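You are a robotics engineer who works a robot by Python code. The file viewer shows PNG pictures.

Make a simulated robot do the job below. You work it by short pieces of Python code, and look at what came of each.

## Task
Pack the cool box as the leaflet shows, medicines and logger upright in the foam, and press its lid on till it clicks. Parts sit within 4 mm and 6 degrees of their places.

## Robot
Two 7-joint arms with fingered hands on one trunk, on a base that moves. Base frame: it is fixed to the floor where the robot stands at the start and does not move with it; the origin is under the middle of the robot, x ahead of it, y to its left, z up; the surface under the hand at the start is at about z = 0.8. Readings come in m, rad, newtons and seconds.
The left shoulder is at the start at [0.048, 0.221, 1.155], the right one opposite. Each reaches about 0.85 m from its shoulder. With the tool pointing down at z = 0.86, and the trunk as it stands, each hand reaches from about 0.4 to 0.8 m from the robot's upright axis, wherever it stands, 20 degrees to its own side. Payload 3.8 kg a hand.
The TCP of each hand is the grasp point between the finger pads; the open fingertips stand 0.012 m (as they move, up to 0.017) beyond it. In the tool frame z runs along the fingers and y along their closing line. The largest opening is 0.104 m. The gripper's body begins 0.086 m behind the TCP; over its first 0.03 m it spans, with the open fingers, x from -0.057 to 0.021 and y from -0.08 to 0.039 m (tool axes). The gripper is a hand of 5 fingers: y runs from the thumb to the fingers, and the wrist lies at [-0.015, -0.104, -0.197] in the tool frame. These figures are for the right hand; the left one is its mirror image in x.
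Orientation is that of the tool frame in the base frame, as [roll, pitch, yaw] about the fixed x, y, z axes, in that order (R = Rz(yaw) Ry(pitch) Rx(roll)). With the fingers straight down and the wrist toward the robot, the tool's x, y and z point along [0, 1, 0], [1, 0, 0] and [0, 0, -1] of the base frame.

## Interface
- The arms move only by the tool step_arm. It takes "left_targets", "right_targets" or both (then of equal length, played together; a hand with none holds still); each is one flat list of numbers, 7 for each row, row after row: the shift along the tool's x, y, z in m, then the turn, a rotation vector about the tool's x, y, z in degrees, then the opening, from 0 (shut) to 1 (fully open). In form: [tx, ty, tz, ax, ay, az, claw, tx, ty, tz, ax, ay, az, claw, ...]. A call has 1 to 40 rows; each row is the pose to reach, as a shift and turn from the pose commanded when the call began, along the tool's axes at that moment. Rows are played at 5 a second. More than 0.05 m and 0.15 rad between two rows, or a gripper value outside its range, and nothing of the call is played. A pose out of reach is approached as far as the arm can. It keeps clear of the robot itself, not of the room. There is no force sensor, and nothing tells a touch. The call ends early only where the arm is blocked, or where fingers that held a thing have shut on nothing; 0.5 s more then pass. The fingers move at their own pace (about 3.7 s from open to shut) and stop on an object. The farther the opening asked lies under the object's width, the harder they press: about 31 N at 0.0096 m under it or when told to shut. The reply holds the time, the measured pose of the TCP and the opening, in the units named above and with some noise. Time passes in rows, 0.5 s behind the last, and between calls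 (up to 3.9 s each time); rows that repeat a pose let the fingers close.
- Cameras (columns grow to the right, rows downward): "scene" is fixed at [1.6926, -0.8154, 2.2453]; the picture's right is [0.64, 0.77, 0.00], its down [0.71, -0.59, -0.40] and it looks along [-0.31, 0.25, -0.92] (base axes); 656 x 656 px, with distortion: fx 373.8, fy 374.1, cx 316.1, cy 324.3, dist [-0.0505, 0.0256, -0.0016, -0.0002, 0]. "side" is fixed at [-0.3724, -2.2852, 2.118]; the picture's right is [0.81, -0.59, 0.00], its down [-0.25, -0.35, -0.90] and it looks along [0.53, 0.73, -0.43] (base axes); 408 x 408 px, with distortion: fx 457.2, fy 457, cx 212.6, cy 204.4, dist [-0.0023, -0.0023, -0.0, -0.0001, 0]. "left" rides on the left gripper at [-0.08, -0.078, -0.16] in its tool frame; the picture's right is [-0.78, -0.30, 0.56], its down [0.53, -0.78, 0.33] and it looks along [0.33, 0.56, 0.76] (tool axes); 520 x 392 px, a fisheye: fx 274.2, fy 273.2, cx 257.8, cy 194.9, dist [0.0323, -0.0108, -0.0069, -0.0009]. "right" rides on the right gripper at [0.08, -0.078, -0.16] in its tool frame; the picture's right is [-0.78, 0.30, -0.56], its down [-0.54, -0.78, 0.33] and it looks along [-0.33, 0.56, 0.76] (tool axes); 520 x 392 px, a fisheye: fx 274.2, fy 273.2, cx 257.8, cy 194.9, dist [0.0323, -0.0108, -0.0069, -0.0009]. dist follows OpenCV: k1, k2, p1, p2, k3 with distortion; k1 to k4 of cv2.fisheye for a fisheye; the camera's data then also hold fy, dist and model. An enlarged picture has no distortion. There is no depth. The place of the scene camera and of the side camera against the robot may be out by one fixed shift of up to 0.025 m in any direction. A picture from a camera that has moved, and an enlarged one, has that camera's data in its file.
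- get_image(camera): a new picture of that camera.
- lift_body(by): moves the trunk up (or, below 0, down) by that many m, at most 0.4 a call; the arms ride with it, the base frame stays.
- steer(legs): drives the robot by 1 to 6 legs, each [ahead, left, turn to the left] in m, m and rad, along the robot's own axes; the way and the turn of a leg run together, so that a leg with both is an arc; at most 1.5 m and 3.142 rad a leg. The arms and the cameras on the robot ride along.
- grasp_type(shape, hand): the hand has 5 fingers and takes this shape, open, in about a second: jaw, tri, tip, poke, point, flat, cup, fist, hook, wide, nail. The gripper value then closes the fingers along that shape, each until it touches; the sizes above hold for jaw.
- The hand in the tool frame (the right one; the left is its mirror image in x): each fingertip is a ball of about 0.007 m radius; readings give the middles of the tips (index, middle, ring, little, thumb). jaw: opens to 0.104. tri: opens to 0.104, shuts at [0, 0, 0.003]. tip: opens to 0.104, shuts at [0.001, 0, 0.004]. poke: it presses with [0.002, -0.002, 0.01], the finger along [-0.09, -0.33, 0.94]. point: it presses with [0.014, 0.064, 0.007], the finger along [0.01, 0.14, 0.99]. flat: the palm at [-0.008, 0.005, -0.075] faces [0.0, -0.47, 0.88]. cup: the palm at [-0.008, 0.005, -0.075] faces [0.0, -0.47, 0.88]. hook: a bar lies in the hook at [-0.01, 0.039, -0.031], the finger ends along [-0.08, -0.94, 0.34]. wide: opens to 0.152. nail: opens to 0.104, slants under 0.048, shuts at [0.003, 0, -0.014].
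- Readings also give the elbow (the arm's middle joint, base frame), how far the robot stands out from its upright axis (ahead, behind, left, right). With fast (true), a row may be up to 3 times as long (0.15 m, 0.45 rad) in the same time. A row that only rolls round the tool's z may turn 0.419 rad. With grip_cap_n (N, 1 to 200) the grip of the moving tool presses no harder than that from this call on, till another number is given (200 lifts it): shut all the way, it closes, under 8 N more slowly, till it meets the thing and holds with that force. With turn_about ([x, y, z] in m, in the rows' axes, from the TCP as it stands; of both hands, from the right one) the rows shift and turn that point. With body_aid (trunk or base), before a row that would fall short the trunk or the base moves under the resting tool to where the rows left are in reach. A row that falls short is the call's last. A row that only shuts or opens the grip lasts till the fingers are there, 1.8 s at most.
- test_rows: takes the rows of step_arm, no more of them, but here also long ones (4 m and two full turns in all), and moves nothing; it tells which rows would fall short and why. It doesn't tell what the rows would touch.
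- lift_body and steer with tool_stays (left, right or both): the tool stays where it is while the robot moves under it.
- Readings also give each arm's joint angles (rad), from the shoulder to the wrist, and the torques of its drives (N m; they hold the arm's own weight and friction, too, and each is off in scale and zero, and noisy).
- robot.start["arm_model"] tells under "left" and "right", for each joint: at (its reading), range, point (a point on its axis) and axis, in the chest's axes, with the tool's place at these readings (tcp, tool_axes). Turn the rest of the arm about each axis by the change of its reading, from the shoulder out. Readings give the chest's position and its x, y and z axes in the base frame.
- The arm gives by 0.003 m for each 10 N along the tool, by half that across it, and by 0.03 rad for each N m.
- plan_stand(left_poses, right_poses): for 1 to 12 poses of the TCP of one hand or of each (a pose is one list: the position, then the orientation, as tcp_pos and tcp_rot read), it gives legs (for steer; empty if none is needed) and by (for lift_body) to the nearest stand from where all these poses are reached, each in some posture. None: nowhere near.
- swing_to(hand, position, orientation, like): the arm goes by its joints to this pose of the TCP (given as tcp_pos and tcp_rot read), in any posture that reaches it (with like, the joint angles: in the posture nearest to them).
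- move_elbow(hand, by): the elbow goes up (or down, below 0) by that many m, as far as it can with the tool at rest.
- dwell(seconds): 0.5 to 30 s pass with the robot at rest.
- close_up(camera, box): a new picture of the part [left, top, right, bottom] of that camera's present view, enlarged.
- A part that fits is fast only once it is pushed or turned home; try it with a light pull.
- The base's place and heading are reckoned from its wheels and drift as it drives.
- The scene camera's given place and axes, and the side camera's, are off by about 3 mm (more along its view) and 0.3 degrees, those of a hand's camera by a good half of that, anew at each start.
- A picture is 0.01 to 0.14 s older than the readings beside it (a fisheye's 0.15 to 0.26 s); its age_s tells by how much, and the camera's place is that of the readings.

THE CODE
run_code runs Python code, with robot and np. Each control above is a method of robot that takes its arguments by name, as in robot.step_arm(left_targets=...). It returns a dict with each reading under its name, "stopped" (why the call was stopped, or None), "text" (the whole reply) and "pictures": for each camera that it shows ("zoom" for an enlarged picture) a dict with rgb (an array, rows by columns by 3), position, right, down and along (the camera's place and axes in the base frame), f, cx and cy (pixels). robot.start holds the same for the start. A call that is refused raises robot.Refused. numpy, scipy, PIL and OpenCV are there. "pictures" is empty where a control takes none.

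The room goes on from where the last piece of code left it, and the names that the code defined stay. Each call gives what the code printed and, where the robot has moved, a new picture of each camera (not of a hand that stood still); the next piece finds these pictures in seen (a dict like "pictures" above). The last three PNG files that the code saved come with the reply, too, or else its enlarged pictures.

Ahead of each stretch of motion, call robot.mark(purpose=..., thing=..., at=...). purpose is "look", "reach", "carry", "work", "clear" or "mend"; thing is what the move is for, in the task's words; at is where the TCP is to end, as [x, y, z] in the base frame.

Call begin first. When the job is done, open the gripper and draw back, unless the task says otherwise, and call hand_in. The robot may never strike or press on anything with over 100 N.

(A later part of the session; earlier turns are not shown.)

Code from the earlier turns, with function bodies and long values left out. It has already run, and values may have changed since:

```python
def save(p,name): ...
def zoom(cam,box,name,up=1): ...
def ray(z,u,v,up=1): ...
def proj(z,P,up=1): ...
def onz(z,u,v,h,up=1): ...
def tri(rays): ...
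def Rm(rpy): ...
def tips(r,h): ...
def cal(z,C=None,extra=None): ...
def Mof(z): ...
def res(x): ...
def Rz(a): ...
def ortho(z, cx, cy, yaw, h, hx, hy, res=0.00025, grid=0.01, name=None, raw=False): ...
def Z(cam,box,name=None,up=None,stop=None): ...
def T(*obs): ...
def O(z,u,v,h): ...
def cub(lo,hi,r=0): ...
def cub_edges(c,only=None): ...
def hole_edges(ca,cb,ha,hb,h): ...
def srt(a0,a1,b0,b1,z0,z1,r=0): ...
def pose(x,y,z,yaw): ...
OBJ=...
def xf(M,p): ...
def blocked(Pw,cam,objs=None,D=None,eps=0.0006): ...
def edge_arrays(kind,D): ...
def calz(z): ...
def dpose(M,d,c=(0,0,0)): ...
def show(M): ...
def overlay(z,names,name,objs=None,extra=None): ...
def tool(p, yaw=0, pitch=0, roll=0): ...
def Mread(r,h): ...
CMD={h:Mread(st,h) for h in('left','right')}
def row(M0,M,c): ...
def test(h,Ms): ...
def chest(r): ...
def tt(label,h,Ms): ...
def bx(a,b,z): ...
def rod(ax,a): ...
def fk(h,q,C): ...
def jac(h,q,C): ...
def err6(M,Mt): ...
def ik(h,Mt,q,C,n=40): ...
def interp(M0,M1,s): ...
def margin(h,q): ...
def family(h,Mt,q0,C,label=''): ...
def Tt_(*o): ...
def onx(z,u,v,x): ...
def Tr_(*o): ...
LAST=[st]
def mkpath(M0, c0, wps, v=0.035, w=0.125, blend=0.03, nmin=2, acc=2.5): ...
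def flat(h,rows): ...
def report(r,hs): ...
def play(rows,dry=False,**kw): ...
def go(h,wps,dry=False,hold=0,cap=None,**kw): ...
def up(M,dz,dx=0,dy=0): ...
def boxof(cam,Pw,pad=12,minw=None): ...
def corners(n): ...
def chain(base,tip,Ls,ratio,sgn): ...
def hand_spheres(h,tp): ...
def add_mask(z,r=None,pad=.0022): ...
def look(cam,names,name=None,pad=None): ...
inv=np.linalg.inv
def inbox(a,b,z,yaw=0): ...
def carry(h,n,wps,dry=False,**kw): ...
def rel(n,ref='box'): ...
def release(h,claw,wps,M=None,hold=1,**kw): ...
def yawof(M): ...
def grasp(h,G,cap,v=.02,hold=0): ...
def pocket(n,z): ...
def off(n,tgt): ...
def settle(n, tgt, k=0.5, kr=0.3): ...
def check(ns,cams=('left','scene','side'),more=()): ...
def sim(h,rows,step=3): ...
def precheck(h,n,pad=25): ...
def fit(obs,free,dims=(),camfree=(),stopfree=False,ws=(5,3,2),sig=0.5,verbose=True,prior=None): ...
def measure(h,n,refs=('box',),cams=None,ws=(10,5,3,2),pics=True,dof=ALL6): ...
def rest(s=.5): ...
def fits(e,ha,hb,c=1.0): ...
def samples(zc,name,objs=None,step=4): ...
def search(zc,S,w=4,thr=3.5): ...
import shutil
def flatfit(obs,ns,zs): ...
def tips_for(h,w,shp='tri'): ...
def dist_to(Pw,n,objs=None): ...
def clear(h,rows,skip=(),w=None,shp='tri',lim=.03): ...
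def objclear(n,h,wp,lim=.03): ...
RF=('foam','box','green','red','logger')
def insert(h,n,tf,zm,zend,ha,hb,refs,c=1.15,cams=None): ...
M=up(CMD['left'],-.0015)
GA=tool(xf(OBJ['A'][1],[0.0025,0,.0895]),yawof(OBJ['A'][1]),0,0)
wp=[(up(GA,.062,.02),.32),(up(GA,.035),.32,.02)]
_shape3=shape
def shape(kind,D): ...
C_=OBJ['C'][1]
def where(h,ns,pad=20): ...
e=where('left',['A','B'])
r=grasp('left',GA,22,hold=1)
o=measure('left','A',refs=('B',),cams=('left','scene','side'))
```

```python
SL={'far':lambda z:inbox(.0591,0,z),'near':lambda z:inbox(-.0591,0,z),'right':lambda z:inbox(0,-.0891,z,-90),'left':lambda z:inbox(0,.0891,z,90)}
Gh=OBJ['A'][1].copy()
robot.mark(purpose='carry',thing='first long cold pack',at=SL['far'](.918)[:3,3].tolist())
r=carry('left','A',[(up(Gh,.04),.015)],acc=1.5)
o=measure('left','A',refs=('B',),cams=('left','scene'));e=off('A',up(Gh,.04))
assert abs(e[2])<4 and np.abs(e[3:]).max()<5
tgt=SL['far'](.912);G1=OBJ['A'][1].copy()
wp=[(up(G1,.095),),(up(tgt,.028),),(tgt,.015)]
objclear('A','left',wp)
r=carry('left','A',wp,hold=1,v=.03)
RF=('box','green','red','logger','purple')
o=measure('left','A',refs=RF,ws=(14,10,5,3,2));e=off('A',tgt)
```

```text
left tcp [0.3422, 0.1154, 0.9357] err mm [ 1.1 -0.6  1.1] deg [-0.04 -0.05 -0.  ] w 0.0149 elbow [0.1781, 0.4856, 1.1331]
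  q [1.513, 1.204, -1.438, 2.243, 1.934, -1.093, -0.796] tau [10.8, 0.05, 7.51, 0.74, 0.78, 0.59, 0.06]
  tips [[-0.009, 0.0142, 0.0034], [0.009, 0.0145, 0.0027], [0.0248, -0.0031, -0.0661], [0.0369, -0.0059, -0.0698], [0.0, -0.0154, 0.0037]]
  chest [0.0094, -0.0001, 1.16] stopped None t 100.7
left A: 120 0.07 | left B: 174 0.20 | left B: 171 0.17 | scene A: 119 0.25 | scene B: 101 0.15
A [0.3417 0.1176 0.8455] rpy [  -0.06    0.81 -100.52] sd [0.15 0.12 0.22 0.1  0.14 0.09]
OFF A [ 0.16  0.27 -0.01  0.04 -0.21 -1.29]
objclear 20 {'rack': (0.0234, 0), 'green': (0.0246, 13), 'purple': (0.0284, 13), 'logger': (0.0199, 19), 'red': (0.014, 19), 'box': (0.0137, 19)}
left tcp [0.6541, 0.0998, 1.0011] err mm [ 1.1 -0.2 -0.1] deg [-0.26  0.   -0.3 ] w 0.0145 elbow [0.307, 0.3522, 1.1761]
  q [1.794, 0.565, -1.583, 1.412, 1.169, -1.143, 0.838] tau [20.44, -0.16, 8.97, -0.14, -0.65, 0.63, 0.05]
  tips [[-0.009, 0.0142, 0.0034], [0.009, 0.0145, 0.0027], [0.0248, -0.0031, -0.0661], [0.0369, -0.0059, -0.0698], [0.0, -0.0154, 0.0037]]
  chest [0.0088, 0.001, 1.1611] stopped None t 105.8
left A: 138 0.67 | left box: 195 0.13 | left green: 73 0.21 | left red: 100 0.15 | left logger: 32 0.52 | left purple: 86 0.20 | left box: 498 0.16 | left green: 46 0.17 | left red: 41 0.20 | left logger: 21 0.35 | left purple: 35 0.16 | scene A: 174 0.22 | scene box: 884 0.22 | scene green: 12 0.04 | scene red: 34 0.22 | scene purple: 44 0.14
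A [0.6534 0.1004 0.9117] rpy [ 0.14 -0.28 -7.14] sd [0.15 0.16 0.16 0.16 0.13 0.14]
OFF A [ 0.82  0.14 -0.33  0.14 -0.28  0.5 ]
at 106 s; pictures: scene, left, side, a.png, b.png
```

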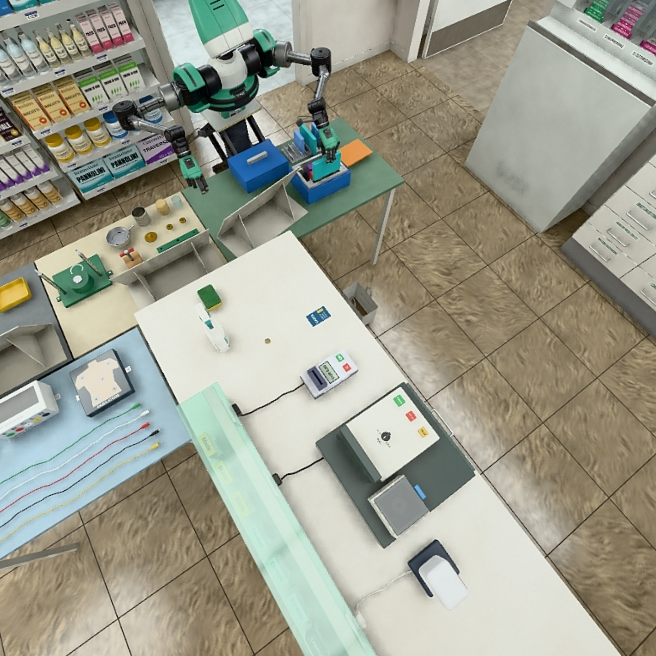

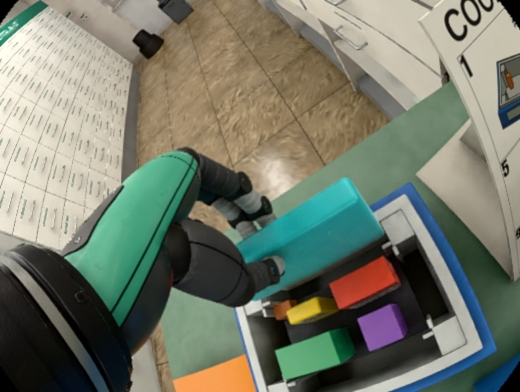

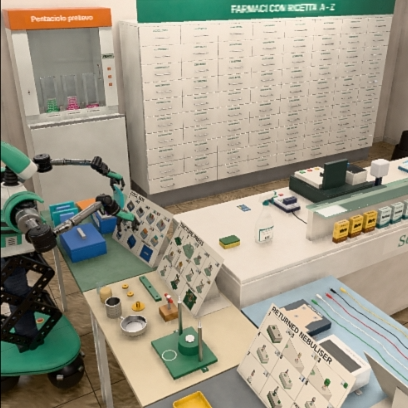

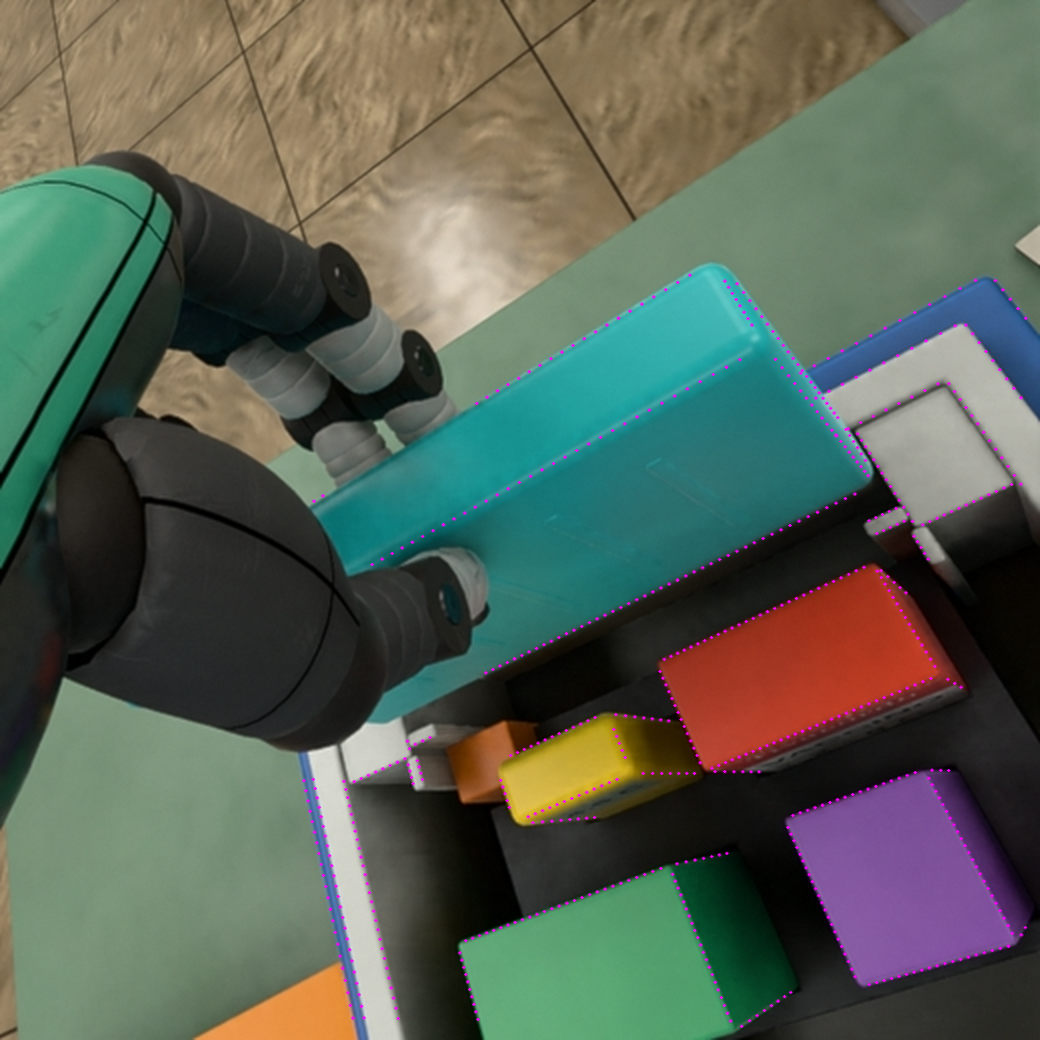

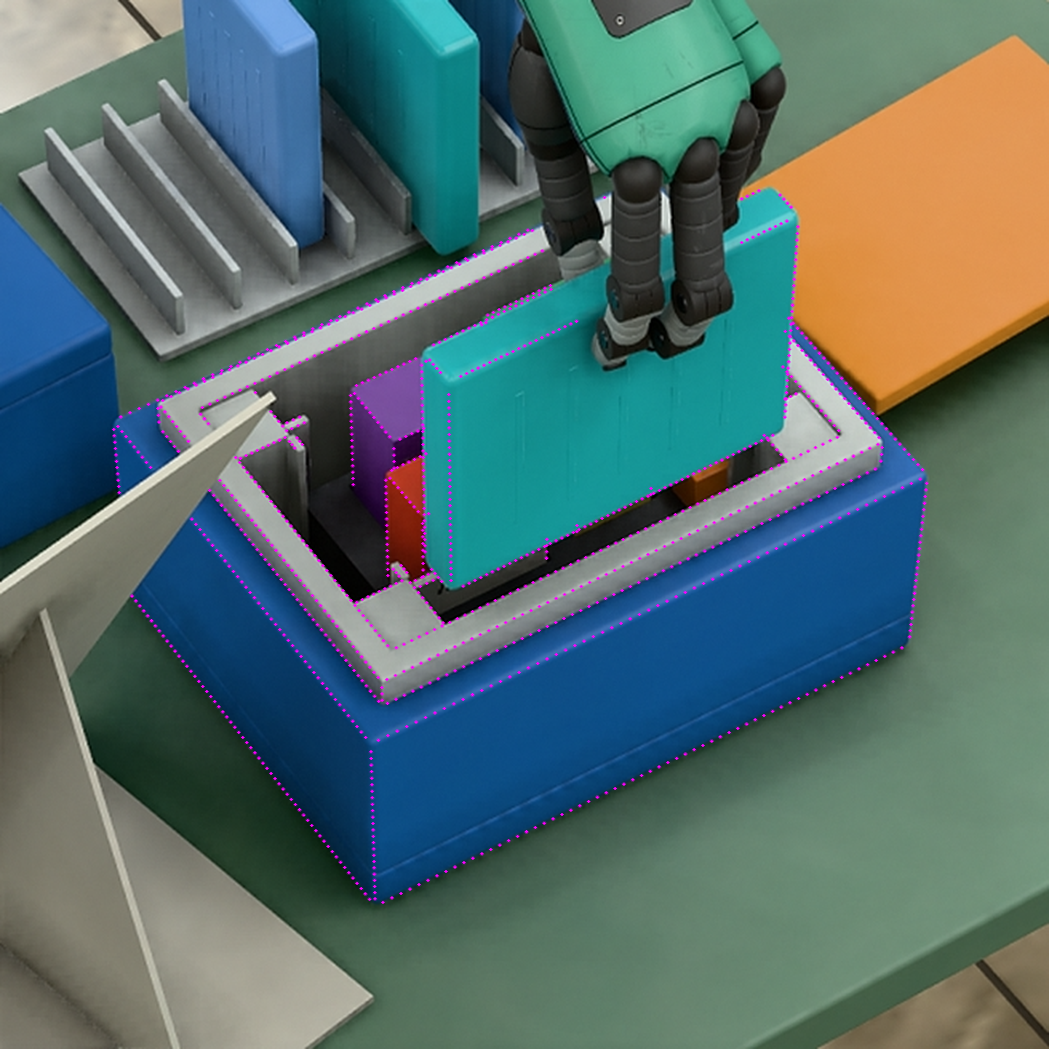

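```python
Gi=inv(OBJ['A'][1])@CMD['left']
for zz in(.824,.827,.830,.833): clear('left',[(SL['far'](zz)@Gi,.26)],skip=['A'],lim=.006)
o,e=insert('left','A',SL['far'],.899,.829,10,75,RF,c=1.3)
```

```text
clear {'box': (0.0033, 0, [9.0, 20.0, 4.0]), 'red': (-0.0005, 0, [0.0, -24.0, -2.0]), 'logger': (0.0017, 0, [0.0, -27.0, -6.0])}
clear {'red': (-0.0001, 0, [0.0, -24.0, -2.0]), 'logger': (0.0026, 0, [0.0, -24.0, -2.0])}
clear {'red': (0.0008, 0, [0.0, -21.0, 3.0]), 'logger': (0.004, 0, [0.0, -24.0, -2.0])}
clear {'red': (0.0016, 0, [0.0, -21.0, 3.0]), 'logger': (0.0053, 0, [0.0, -21.0, 3.0])}
left tcp [0.6536, 0.0998, 0.9919] err mm [ 1.  -0.3  0.4] deg [-0.17 -0.09  0.05] w 0.0145 elbow [0.3094, 0.3562, 1.1717]
  q [1.778, 0.569, -1.588, 1.417, 1.155, -1.131, 0.846] tau [20.03, -0.73, 9.0, -0.42, -0.86, 0.75, 0.11]
  tips [[-0.009, 0.0142, 0.0034], [0.009, 0.0145, 0.0027], [0.0248, -0.0031, -0.0661], [0.0369, -0.0059, -0.0698], [0.0, -0.0154, 0.0037]]
  chest [0.0089, 0.0012, 1.1611] stopped None t 106.5
left A: 130 0.44 | left box: 197 0.17 | left green: 71 0.26 | left red: 101 0.21 | left logger: 29 0.58 | left purple: 88 0.24 | left box: 505 0.24 | left green: 46 0.18 | left red: 40 0.24 | left logger: 21 0.51 | left purple: 36 0.26 | scene A: 184 0.36 | scene box: 877 0.22 | scene green: 17 0.05 | scene red: 35 0.23 | scene purple: 45 0.12
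A [0.653  0.1007 0.903 ] rpy [-0.02 -0.01 -7.15] sd [0.14 0.15 0.14 0.15 0.13 0.13]
OFF A [ 0.32  0.33  0.96 -0.02 -0.01  0.49]
left tcp [0.652, 0.1005, 0.9786] err mm [-0.3  0.6  0.1] deg [-0.19 -0.21  0.15] w 0.0145 elbow [0.307, 0.3515, 1.1708]
  q [1.758, 0.571, -1.593, 1.424, 1.133, -1.114, 0.86] tau [19.11, -0.82, 8.75, -0.5, -0.77, 0.74, 0.06]
  tips [[-0.009, 0.0142, 0.0034], [0.009, 0.0145, 0.0027], [0.0248, -0.0031, -0.0661], [0.0369, -0.0059, -0.0698], [0.0, -0.0154, 0.0037]]
  chest [0.0087, 0.0011, 1.1611] stopped None t 107.8
left A: 133 0.51 | left box: 173 0.13 | left green: 76 0.22 | left red: 107 0.19 | left logger: 37 0.63 | left purple: 95 0.15 | left box: 512 0.19 | left green: 48 0.15 | left red: 44 0.32 | left logger: 22 0.55 | left purple: 38 0.15 | scene A: 128 0.33 | scene box: 875 0.23 | scene green: 25 0.05 | scene red: 35 0.12 | scene purple: 49 0.16
A [0.6518 0.1016 0.8895] rpy [ 0.55 -0.16 -7.31] sd [0.15 0.13 0.2  0.16 0.13 0.14]
OFF A [-0.92  1.03 -0.54  0.55 -0.16  0.33]
left tcp [0.6525, 0.1, 0.9194] err mm [-0.2  0.3  1.9] deg [ 0.08 -0.29  0.08] w 0.0146 elbow [0.311, 0.3547, 1.1465]
  q [1.681, 0.569, -1.651, 1.419, 1.058, -1.018, 0.915] tau [19.2, 0.15, 8.75, 0.42, -0.65, 0.54, 0.04]
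  tips [[-0.0081, 0.0137, 0.0042], [0.009, 0.0145, 0.0027], [0.0248, -0.0031, -0.0661], [0.0369, -0.0059, -0.0698], [0.0, -0.0154, 0.0037]]
  chest [0.0097, 0.0005, 1.1589] stopped None t 109.4
left A: 51 0.35 | left box: 206 0.22 | left green: 66 0.21 | left red: 138 0.29 | left logger: 22 0.62 | left purple: 99 0.19 | left box: 593 0.19 | left green: 63 0.08 | left red: 55 0.27 | left logger: 18 0.93 | left purple: 50 0.14 | scene A: 89 0.44 | scene box: 869 0.24 | scene green: 34 0.05 | scene red: 82 0.13 | scene logger: 1 0.13 | scene purple: 64 0.19
A [0.6503 0.1018 0.8295] rpy [ 0.33  1.22 -7.  ] sd [1.46 0.25 0.17 0.19 0.95 0.15]
OFF A [-2.48  1.09  0.48  0.33  1.22  0.64]
at 109 s; pictures: scene, left, side, a.png, b.png
```

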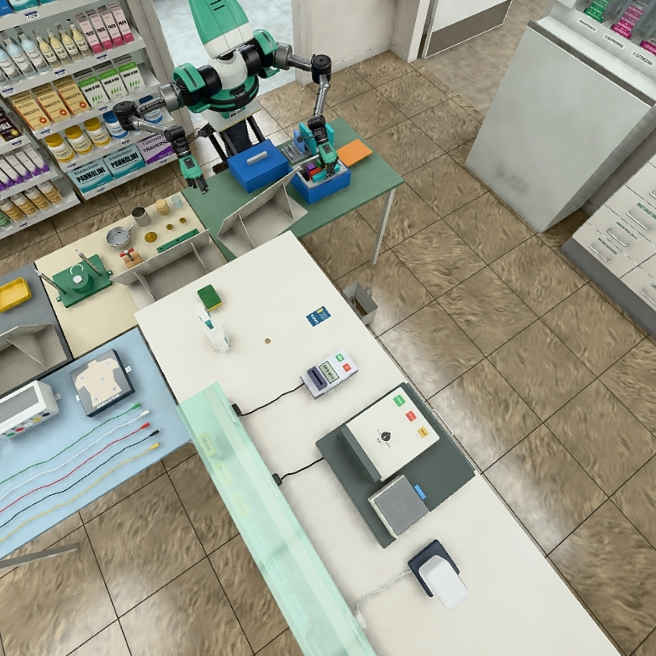

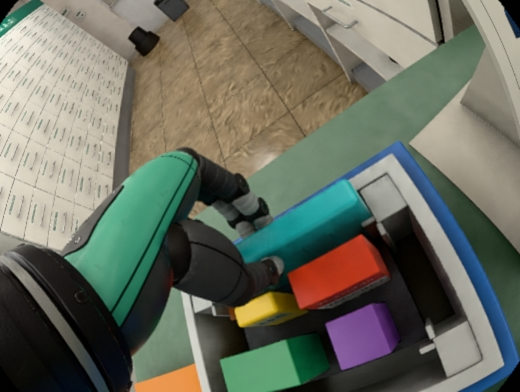

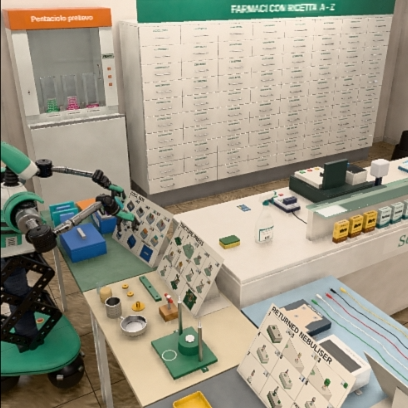

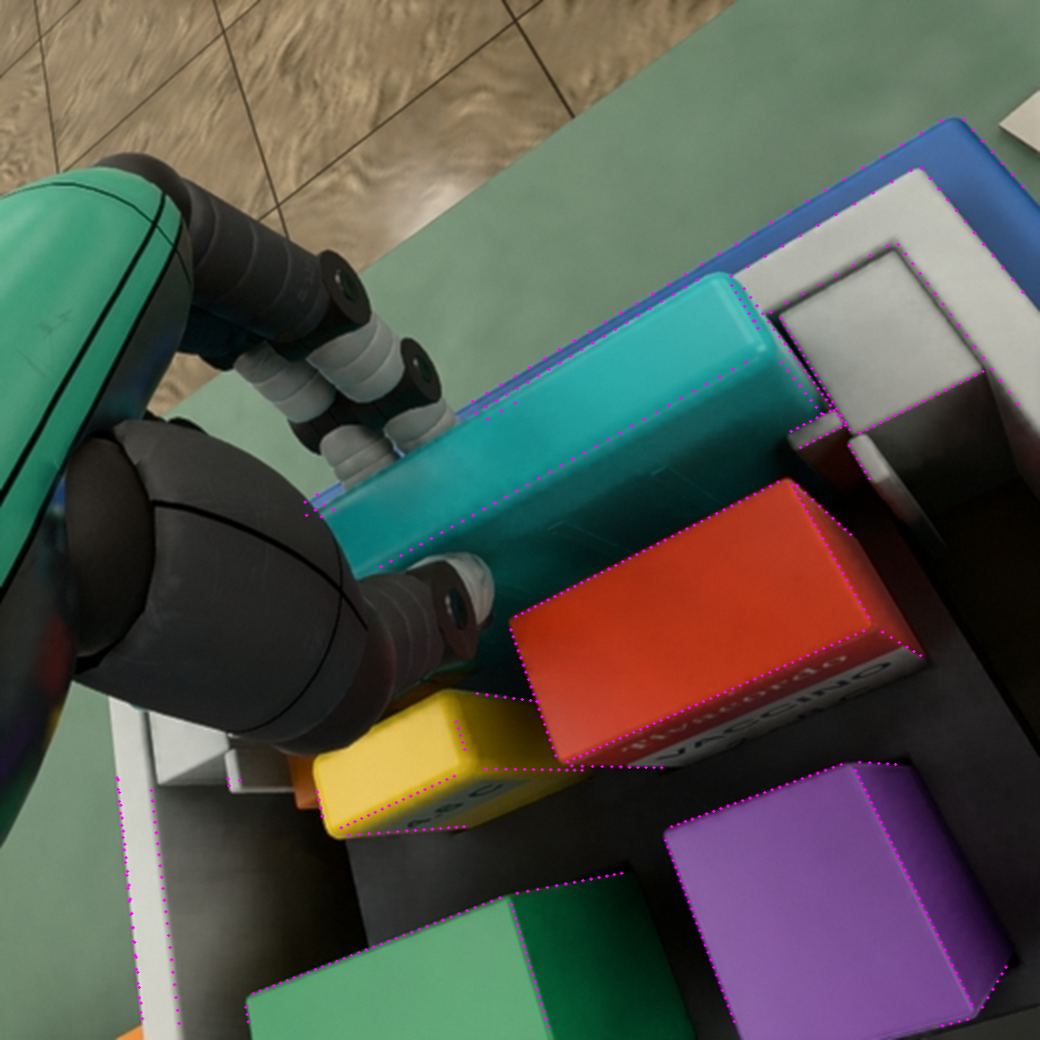

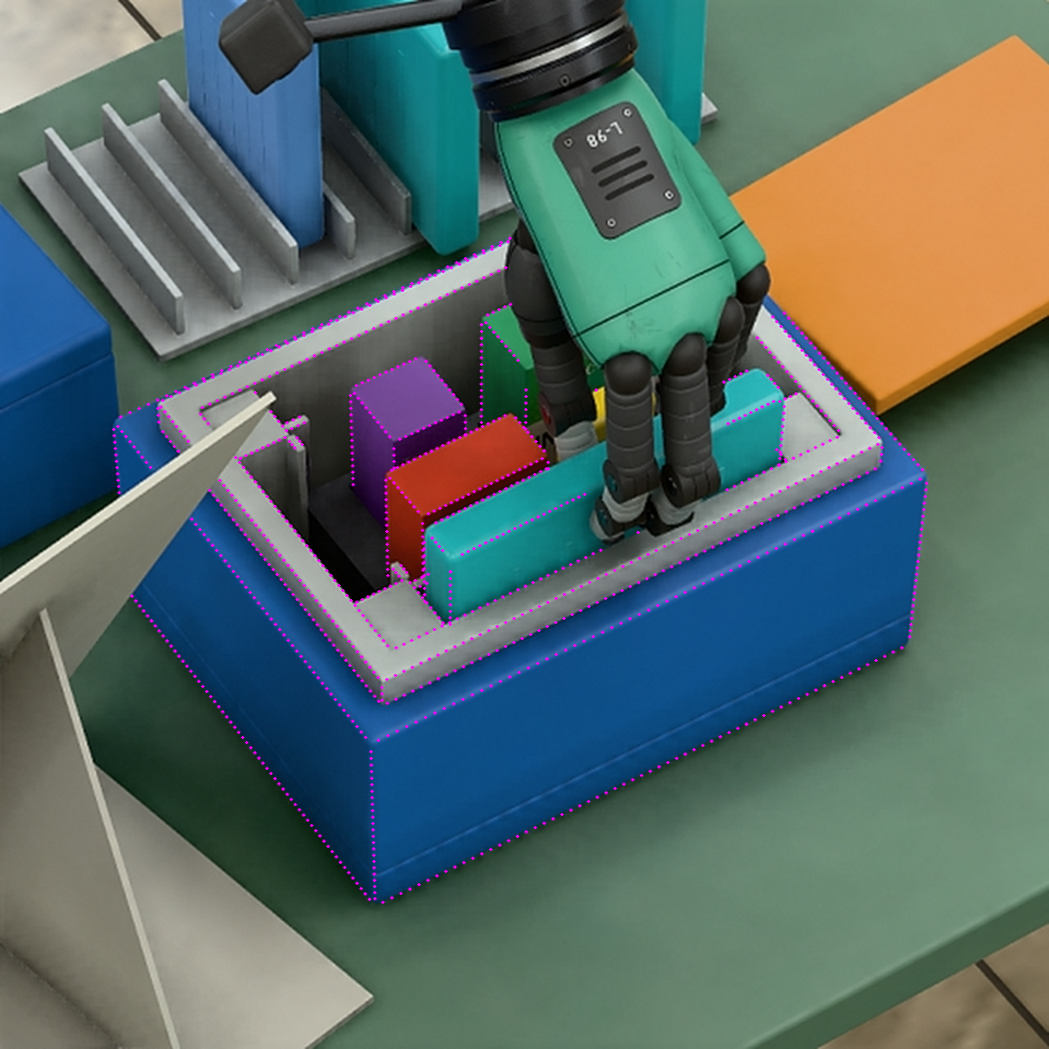

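```python
M=up(CMD['left'],-.0035)
robot.mark(purpose='clear',thing='first long cold pack',at=up(M,.04)[:3,3].tolist())
r=release('left',.26,[(up(M,.015),.26,.012),(up(M,.04),.32,.02)],M=M,hold=1,acc=1.5)
OBJ['A'][1]=SL['far'](.82)
o=check(['A'],cams=('left','scene'),more=['green','red','logger','purple']);flatfit(o,['A'],[.82])
OBJ['E'][1]=OBJ['E'][1]@pose(0,0,0,180)
GE=tool(xf(OBJ['E'][1],[0.002,0,.0905]),yawof(OBJ['E'][1]),0,0)
wp=[(up(GE,.062,.02,-.01),.32),(up(GE,.035),.32,.02)]
rows=mkpath(CMD['left'],.32,wp+[(GE,.32)]);clear('left',rows);go('left',wp+[(GE,.32),(up(GE,.135),.32)],dry=True);sim('left',rows)
```

```text
left tcp [0.6534, 0.1001, 0.9545] err mm [0.7 0.4 0.5] deg [-0.03 -0.27  0.14] w 0.0325 elbow [0.307, 0.3571, 1.1573]
  q [1.723, 0.571, -1.607, 1.422, 1.101, -1.08, 0.876] tau [18.59, -0.76, 7.69, -0.05, -0.48, 0.37, 0.05]
  tips [[-0.0094, 0.0226, 0.004], [0.0089, 0.0246, 0.0041], [0.0253, -0.0068, -0.055], [0.0366, -0.0079, -0.062], [0.0001, -0.025, 0.003]]
  chest [0.0092, 0.0005, 1.1589] stopped None t 111.9
box [0.5945 0.1081 0.8   ] rpy [ 0.    0.   -7.62]
A in box: mm [54.05 -0.18 20.14] rpy [0.13 2.49 0.11]
green in box: mm [-22.33  36.68  24.  ] rpy [0.   0.   0.14]
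red in box: mm [ 21.94 -36.99  24.  ] rpy [0.  0.  0.5]
logger in box: mm [21.19 25.14 24.  ] rpy [0.   0.   1.88]
purple in box: mm [-21.35 -36.17  24.  ] rpy [ 0.    0.   -0.47]
A in box: mm [57.94 -0.32 20.  ] rpy [0.   0.   0.16]
clear {'red': (0.0289, 0, [0.0, -24.0, 3.0]), 'logger': (0.0291, 1, [0.0, -24.0, 3.0]), 'A': (0.0237, 1, [9.0, 23.0, 4.0]), 'green': (0.0279, 2, [0.0, -24.0, 3.0]), 'D': (0.0024, 17, [0.0, -36.0, -16.0]), 'E': (0.0042, 16, [0.0, -24.0, 3.0])}
22 rows: every row is in reach
0 True [0.648 0.104 0.954] elbow [0.31 0.36 1.16] wrist [0.54 0.13 1.15] q [ 1.72  0.59 -1.61  1.45  1.09 -1.1   0.91]
3 True [0.597 0.148 0.955] elbow [0.28 0.4  1.16] wrist [0.49 0.14 1.15] q [ 1.75  0.74 -1.64  1.73  0.98 -1.31  1.3 ]
6 True [0.535 0.201 0.956] elbow [0.26 0.43 1.17] wrist [0.44 0.16 1.15] q [ 1.77  0.89 -1.65  1.96  0.95 -1.59  1.66]
9 True [0.474 0.255 0.957] elbow [0.22 0.46 1.16] wrist [0.4  0.18 1.15] q [ 1.77  1.03 -1.64  2.13  1.   -1.82  1.98]
12 True [0.412 0.308 0.957] elbow [0.18 0.48 1.16] wrist [0.37 0.21 1.15] q [ 1.76  1.19 -1.63  2.25  1.1  -2.    2.26]
15 True [0.376 0.333 0.919] elbow [0.15 0.5  1.15] wrist [0.35 0.23 1.12] q [ 1.69  1.31 -1.68  2.33  1.05 -1.97  2.38]
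17 True [0.374 0.334 0.896] elbow [0.15 0.5  1.14] wrist [0.34 0.23 1.09] q [ 1.64  1.31 -1.72  2.33  0.99 -1.93  2.4 ]
at 112 s; pictures: scene, left, side, a.png, b.png
```

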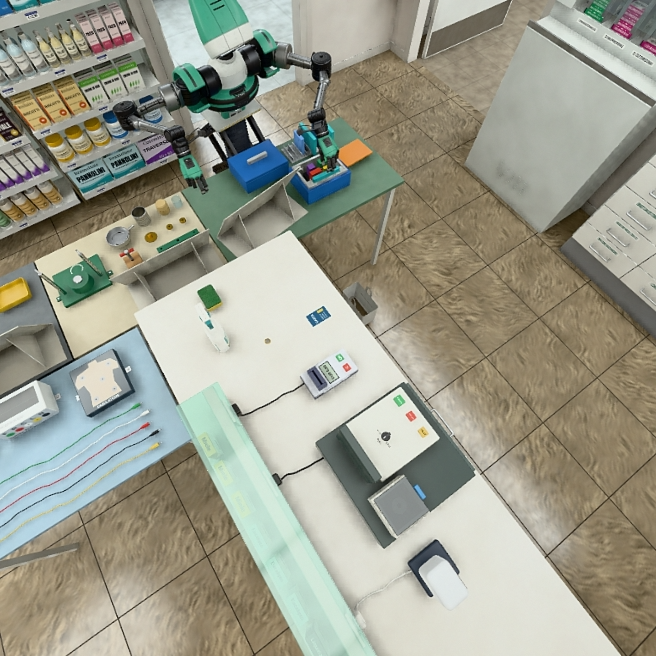

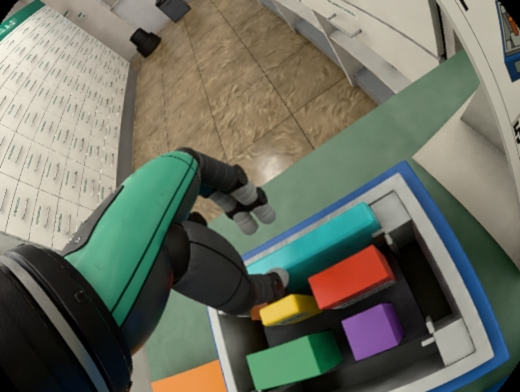

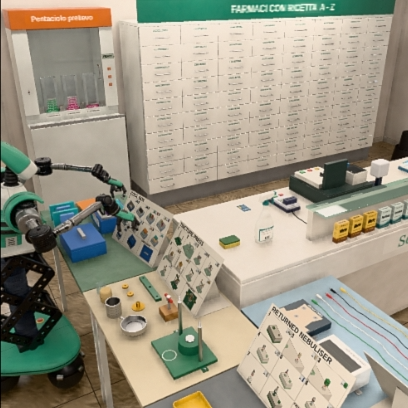

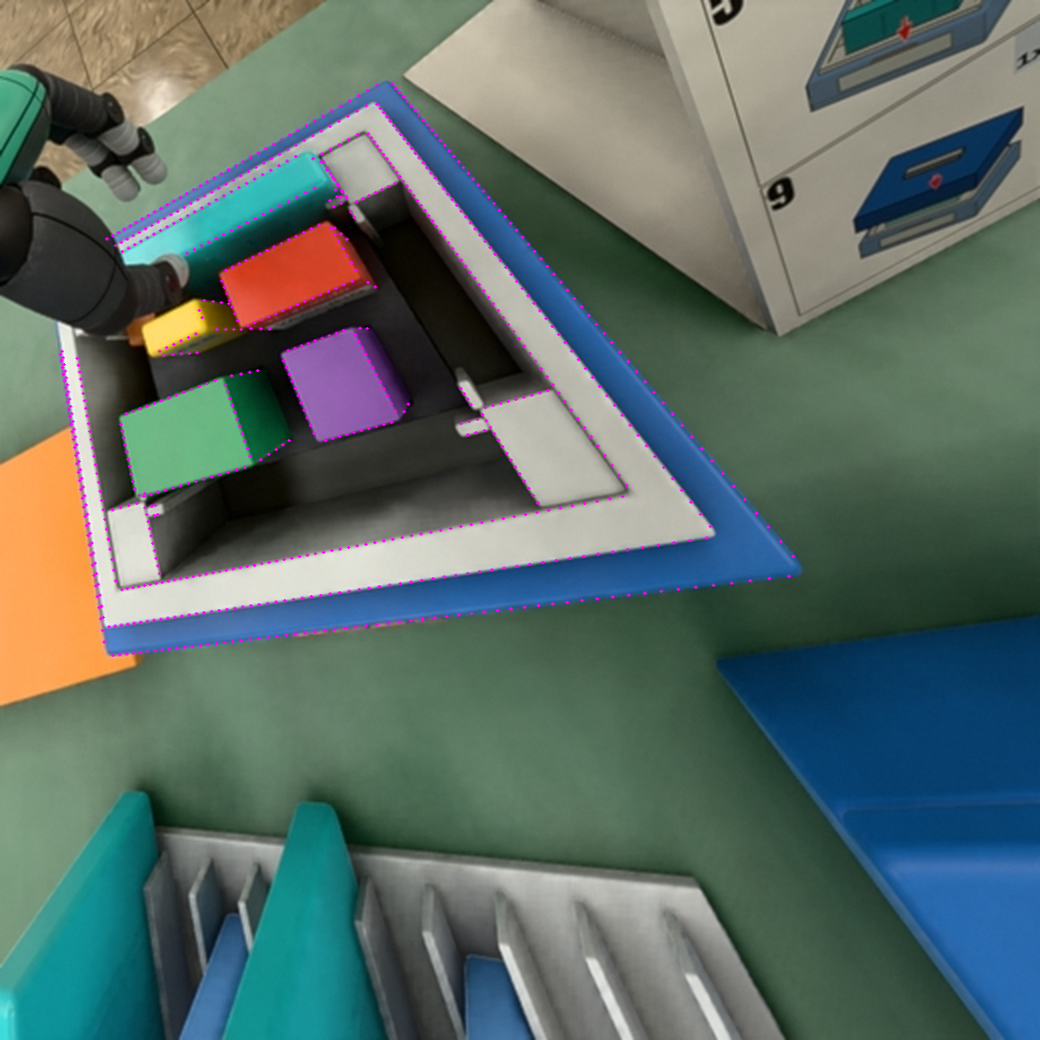

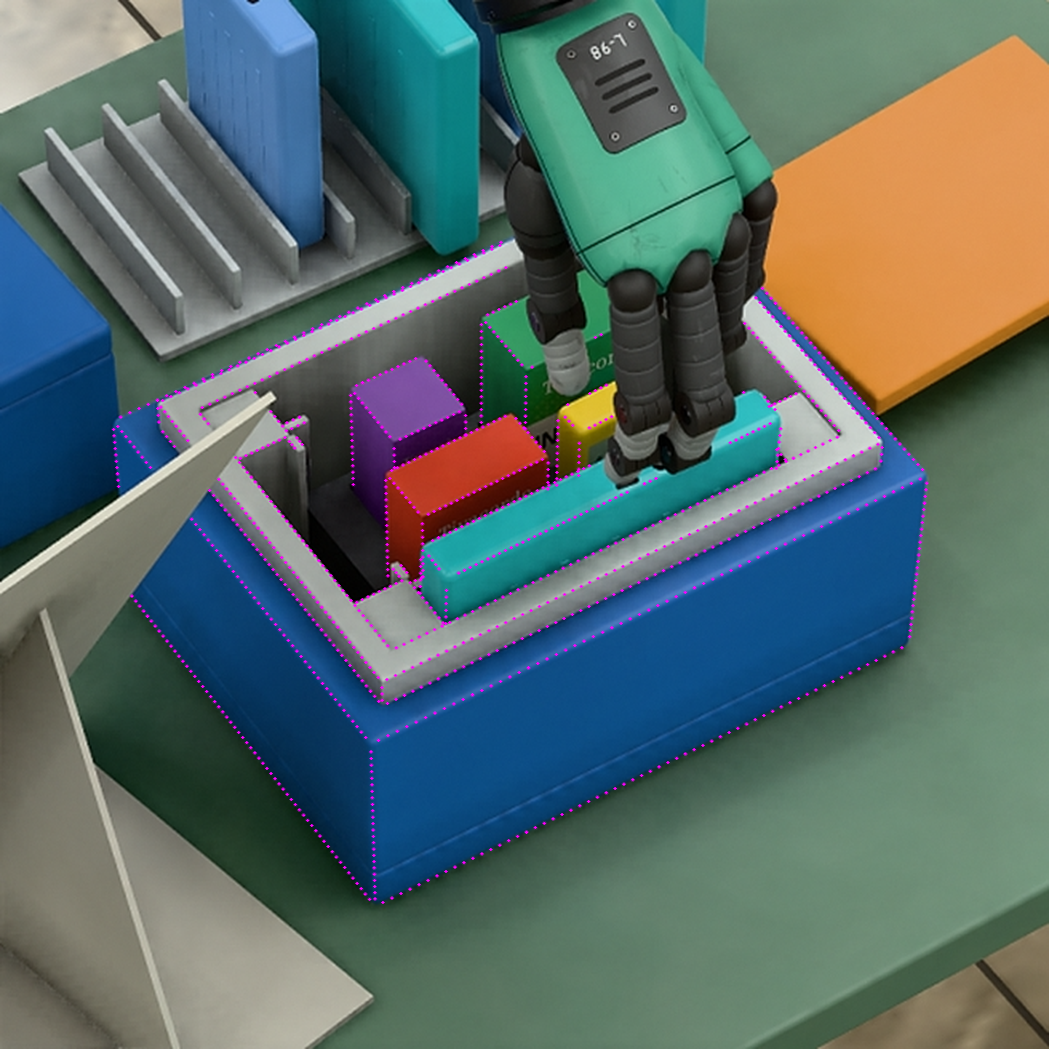

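```python
BOX0=pose(.5941,.1083,.8,-7.63)
def rebox():
    d=OBJ['box'][1][:3,3]-BOX0[:3,3]
    if np.linalg.norm(d)<.0008 and abs(yawof(OBJ['box'][1])+7.63)<.2:
        Tm=BOX0@inv(OBJ['box'][1])
        for n in INB: OBJ[n][1]=Tm@OBJ[n][1]
    else: print('BOX MOVED',d)
INB=['box','foam','green','red','logger','purple','A'];rebox()
robot.mark(purpose='reach',thing='second long cold pack',at=GE[:3,3].tolist())
r=go('left',wp)
e=where('left',['E','D'])
assert np.abs(e[:2]).max()<.0035
GE=up(GE,0,-e[0]*.6,-e[1]*.6)
r=grasp('left',GE,22,hold=1)
o=measure('left','E',refs=('D',),cams=('left','scene'))
print(xf(inv(OBJ['E'][1]),tips(r,'left')))
assert .010<r['left_grip_width']<.022
Gh=OBJ['E'][1].copy()
robot.mark(purpose='carry',thing='second long cold pack',at=SL['near'](.927)[:3,3].tolist())
tgt=SL['near'](.914)
wp=[(up(Gh,.035),.015),(up(Gh,.13),),(up(tgt,.022,-.01),),(tgt,.015)]
objclear('E','left',wp)
r=carry('left','E',wp,hold=1,v=.03)
RF=('box','green','red','logger','purple')
o=measure('left','E',refs=RF,ws=(14,10,5,3,2));e=off('E',tgt)
```

```text
left tcp [0.3741, 0.3347, 0.932] err mm [0.2 1.  1.4] deg [ 0.13 -0.14 -0.07] w 0.0325 elbow [0.1499, 0.4974, 1.1526]
  q [1.703, 1.323, -1.663, 2.349, 1.065, -1.991, 2.365] tau [8.73, -0.96, 5.9, 0.35, -0.51, -0.61, -0.01]
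  tips [[-0.0094, 0.0226, 0.004], [0.0089, 0.0246, 0.0041], [0.0253, -0.0068, -0.055], [0.0366, -0.0079, -0.062], [0.0001, -0.025, 0.003]]
  chest [0.008, -0.0004, 1.1605] stopped None t 115.9
left E: 108 0.29 | left D: 184 0.21
seen tcp minus commanded mm [-0.7  1.7  0.8]
left tcp [0.3749, 0.3332, 0.8957] err mm [0.6 0.5 0.1] deg [ 0.13 -0.14 -0.07] w 0.0131 elbow [0.1512, 0.4941, 1.142]
  q [1.627, 1.304, -1.707, 2.327, 0.988, -1.93, 2.403] tau [9.08, 0.07, 6.17, 1.0, -0.6, -0.65, 0.08]
  tips [[-0.0088, 0.0137, 0.0032], [0.0087, 0.0142, 0.0041], [0.0251, -0.0069, -0.0629], [0.0358, -0.0076, -0.0683], [0.0002, -0.0154, 0.0033]]
  chest [0.0081, -0.0003, 1.1605] stopped None t 118.5
left E: 92 0.13 | left D: 171 0.21 | left D: 176 0.22 | scene E: 113 0.46 | scene D: 126 0.20
E [0.3737 0.3318 0.805 ] rpy [-0.02  0.23 81.44] sd [0.15 0.2  0.33 0.12 0.15 0.12]
[[ 0.0149 -0.0099  0.0877]
 [ 0.0155  0.0076  0.0867]
 [-0.006   0.0242  0.1536]
 [-0.0067  0.0349  0.1589]
 [-0.0142 -0.0008  0.0873]]
objclear 22 {'rack': (0.0007, 0), 'box': (0.0156, 21), 'green': (0.011, 21), 'purple': (0.0129, 21)}
left tcp [0.5365, 0.1146, 1.0042] err mm [ 0.5 -1.  -0.5] deg [-0.01  0.08 -0.03] w 0.0117 elbow [0.2521, 0.4146, 1.2372]
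  q [2.129, 0.824, -1.913, 1.957, 1.253, -1.098, 1.108] tau [15.05, -1.88, 8.54, -2.35, -0.95, 0.54, 0.03]
  tips [[-0.0077, 0.0129, 0.0038], [0.0077, 0.0138, 0.0047], [0.0251, -0.0037, -0.0662], [0.0361, -0.0054, -0.0697], [0.0004, -0.0157, 0.0038]]
  chest [0.0085, -0.0003, 1.1601] stopped None t 123.3
left E: 128 0.35 | left box: 612 0.21 | left red: 67 0.17 | left logger: 16 0.12 | left box: 602 0.20 | left red: 51 0.12 | left logger: 14 0.10 | scene E: 188 0.23 | scene box: 908 0.20 | scene green: 93 0.22 | scene red: 84 0.18 | scene logger: 42 0.50 | scene purple: 63 0.25
E [0.5341 0.1184 0.9134] rpy [ 1.03  0.71 -8.39] sd [0.13 0.15 0.15 0.15 0.11 0.13]
OFF E [-1.67  2.02 -0.64  1.03  0.71 -0.76]
at 123 s; pictures: scene, left, side, a.png, b.png
```

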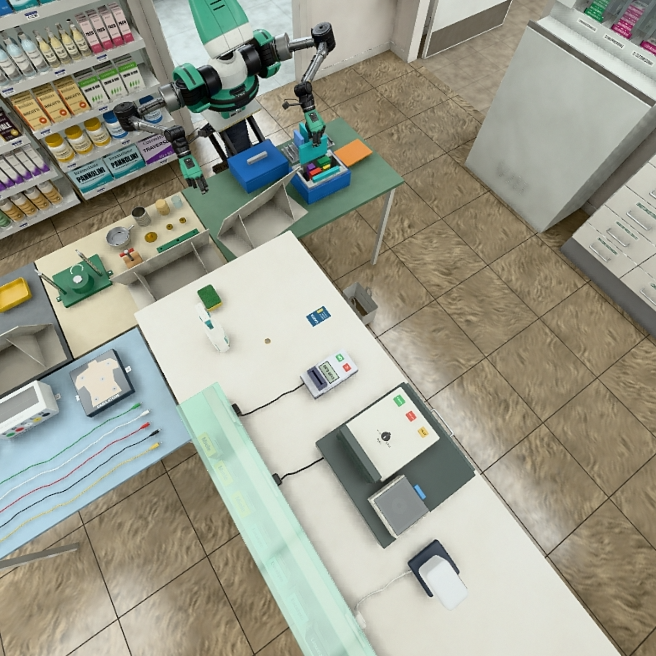

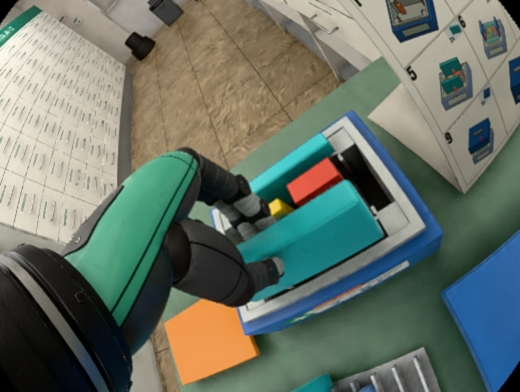

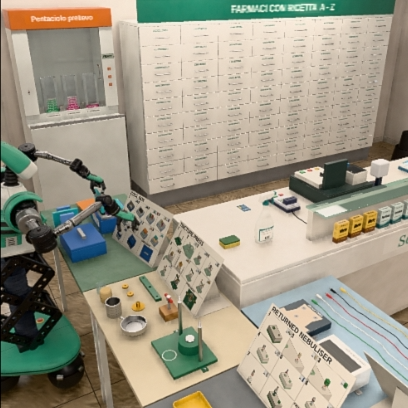

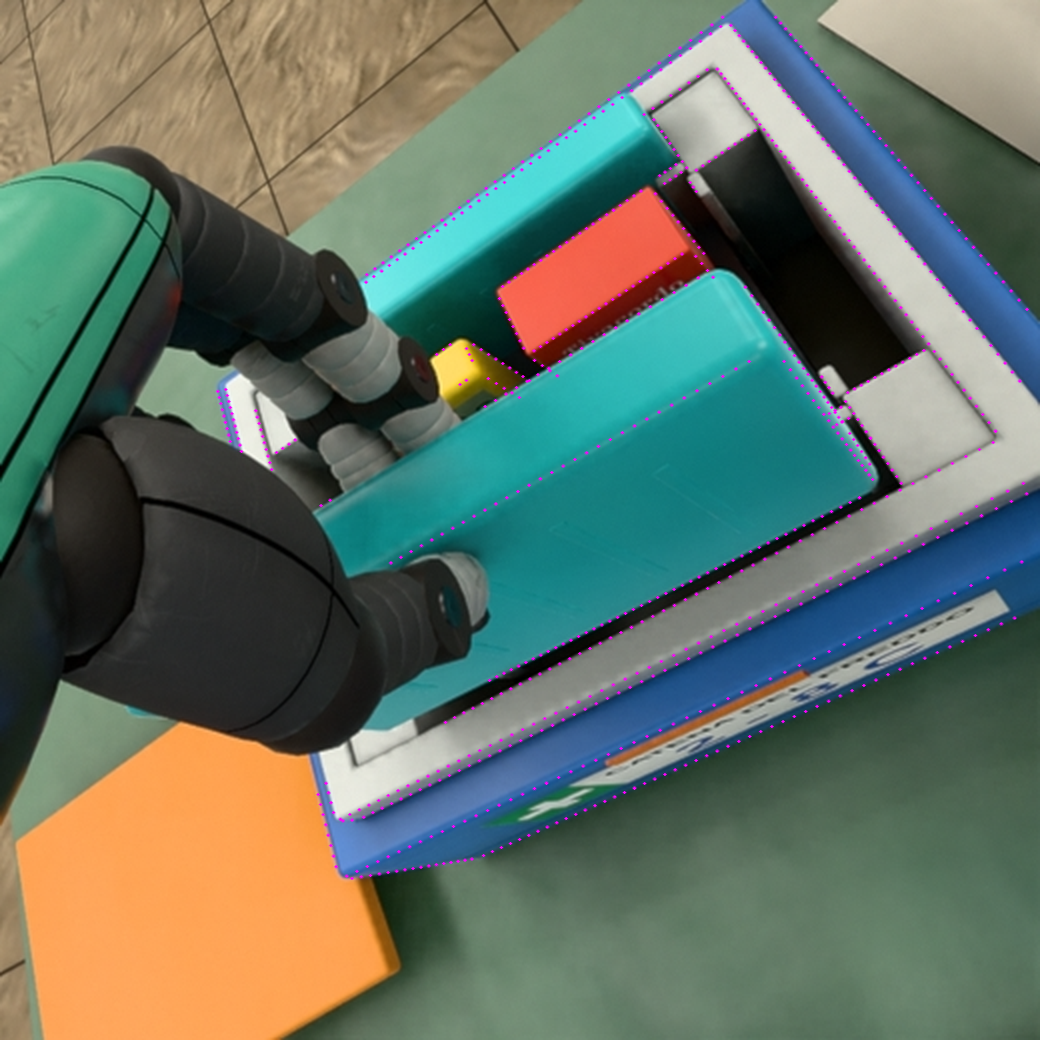

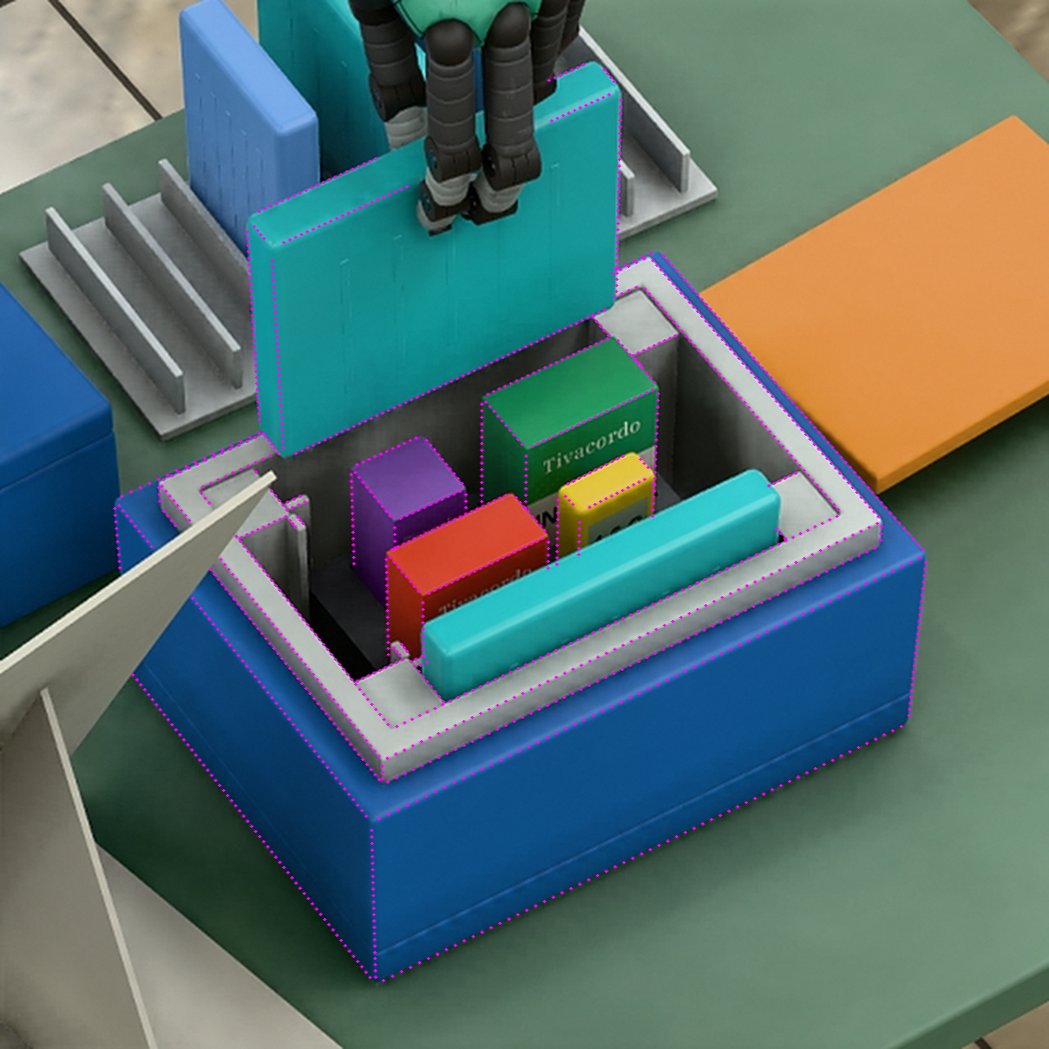

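```python
Gi=inv(OBJ['E'][1])@CMD['left']
for zz in(.832,.835,.838): clear('left',[(SL['near'](zz)@Gi,.26)],skip=['E'],lim=.006)
o,e=insert('left','E',SL['near'],.899,.8375,10,75,RF,c=1.3)
```

```text
clear {'green': (-0.0033, 0, [9.0, 20.0, 4.0])}
clear {'green': (-0.0003, 0, [9.0, 20.0, 4.0])}
clear {'green': (0.0027, 0, [9.0, 20.0, 4.0])}
left tcp [0.5365, 0.1164, 0.9927] err mm [-0.1  1.5 -0.6] deg [ 0.24 -0.04 -0.22] w 0.0117 elbow [0.2542, 0.4172, 1.2308]
  q [2.107, 0.831, -1.923, 1.972, 1.206, -1.079, 1.143] tau [15.4, -1.08, 8.8, -1.72, -0.99, 0.5, 0.11]
  tips [[-0.0077, 0.0129, 0.0038], [0.0077, 0.0138, 0.0047], [0.0251, -0.0037, -0.0662], [0.0361, -0.0054, -0.0697], [0.0004, -0.0157, 0.0038]]
  chest [0.0085, -0.0003, 1.1601] stopped None t 124.0
left E: 137 0.54 | left box: 587 0.22 | left red: 78 0.21 | left logger: 17 0.18 | left box: 611 0.17 | left red: 59 0.17 | left logger: 14 0.11 | scene E: 183 0.27 | scene box: 901 0.20 | scene green: 95 0.18 | scene red: 85 0.19 | scene logger: 42 0.56 | scene purple: 64 0.22
E [0.5368 0.1157 0.9039] rpy [ 0.01 -0.05 -7.99] sd [0.14 0.19 0.15 0.17 0.13 0.15]
OFF E [ 1.33 -0.26  1.86  0.01 -0.05 -0.36]
left tcp [0.5353, 0.1159, 0.9898] err mm [-0.3  0.6 -0.7] deg [-0.05  0.37  0.12] w 0.0129 elbow [0.2524, 0.4174, 1.2293]
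  q [2.1, 0.833, -1.923, 1.972, 1.204, -1.077, 1.155] tau [15.25, -1.58, 8.9, -2.01, -0.84, 0.42, 0.12]
  tips [[-0.0077, 0.0129, 0.0038], [0.0095, 0.0136, 0.003], [0.0251, -0.0037, -0.0662], [0.0361, -0.0054, -0.0697], [0.0004, -0.0157, 0.0038]]
  chest [0.0084, -0.0002, 1.1601] stopped None t 124.8
left E: 138 0.43 | left box: 564 0.25 | left red: 72 0.15 | left logger: 18 0.15 | left box: 577 0.20 | left red: 56 0.14 | left logger: 14 0.06 | scene E: 186 0.35 | scene box: 901 0.20 | scene green: 93 0.23 | scene red: 85 0.19 | scene logger: 42 0.56 | scene purple: 63 0.22
E [0.5358 0.1173 0.8994] rpy [ 0.21 -0.51 -6.45] sd [0.15 0.17 0.15 0.15 0.12 0.14]
OFF E [ 0.16  1.16 -1.61  0.21 -0.51  1.18]
Traceback (most recent call last):
  File "code61", line 4, in <module>
    o,e=insert('left','E',SL['near'],.899,.8375,10,75,RF,c=1.3)
        ~~~~~~^^^^^^^^^^^^^^^^^^^^^^^^^^^^^^^^^^^^^^^^^^^^^^^^^
  File "code54", line 11, in insert
    assert fits(e,ha,hb,c+.2),'not lined up'
           ~~~~^^^^^^^^^^^^^^
AssertionError: not lined up
at 125 s; pictures: scene, left, side, a.png, b.png
```

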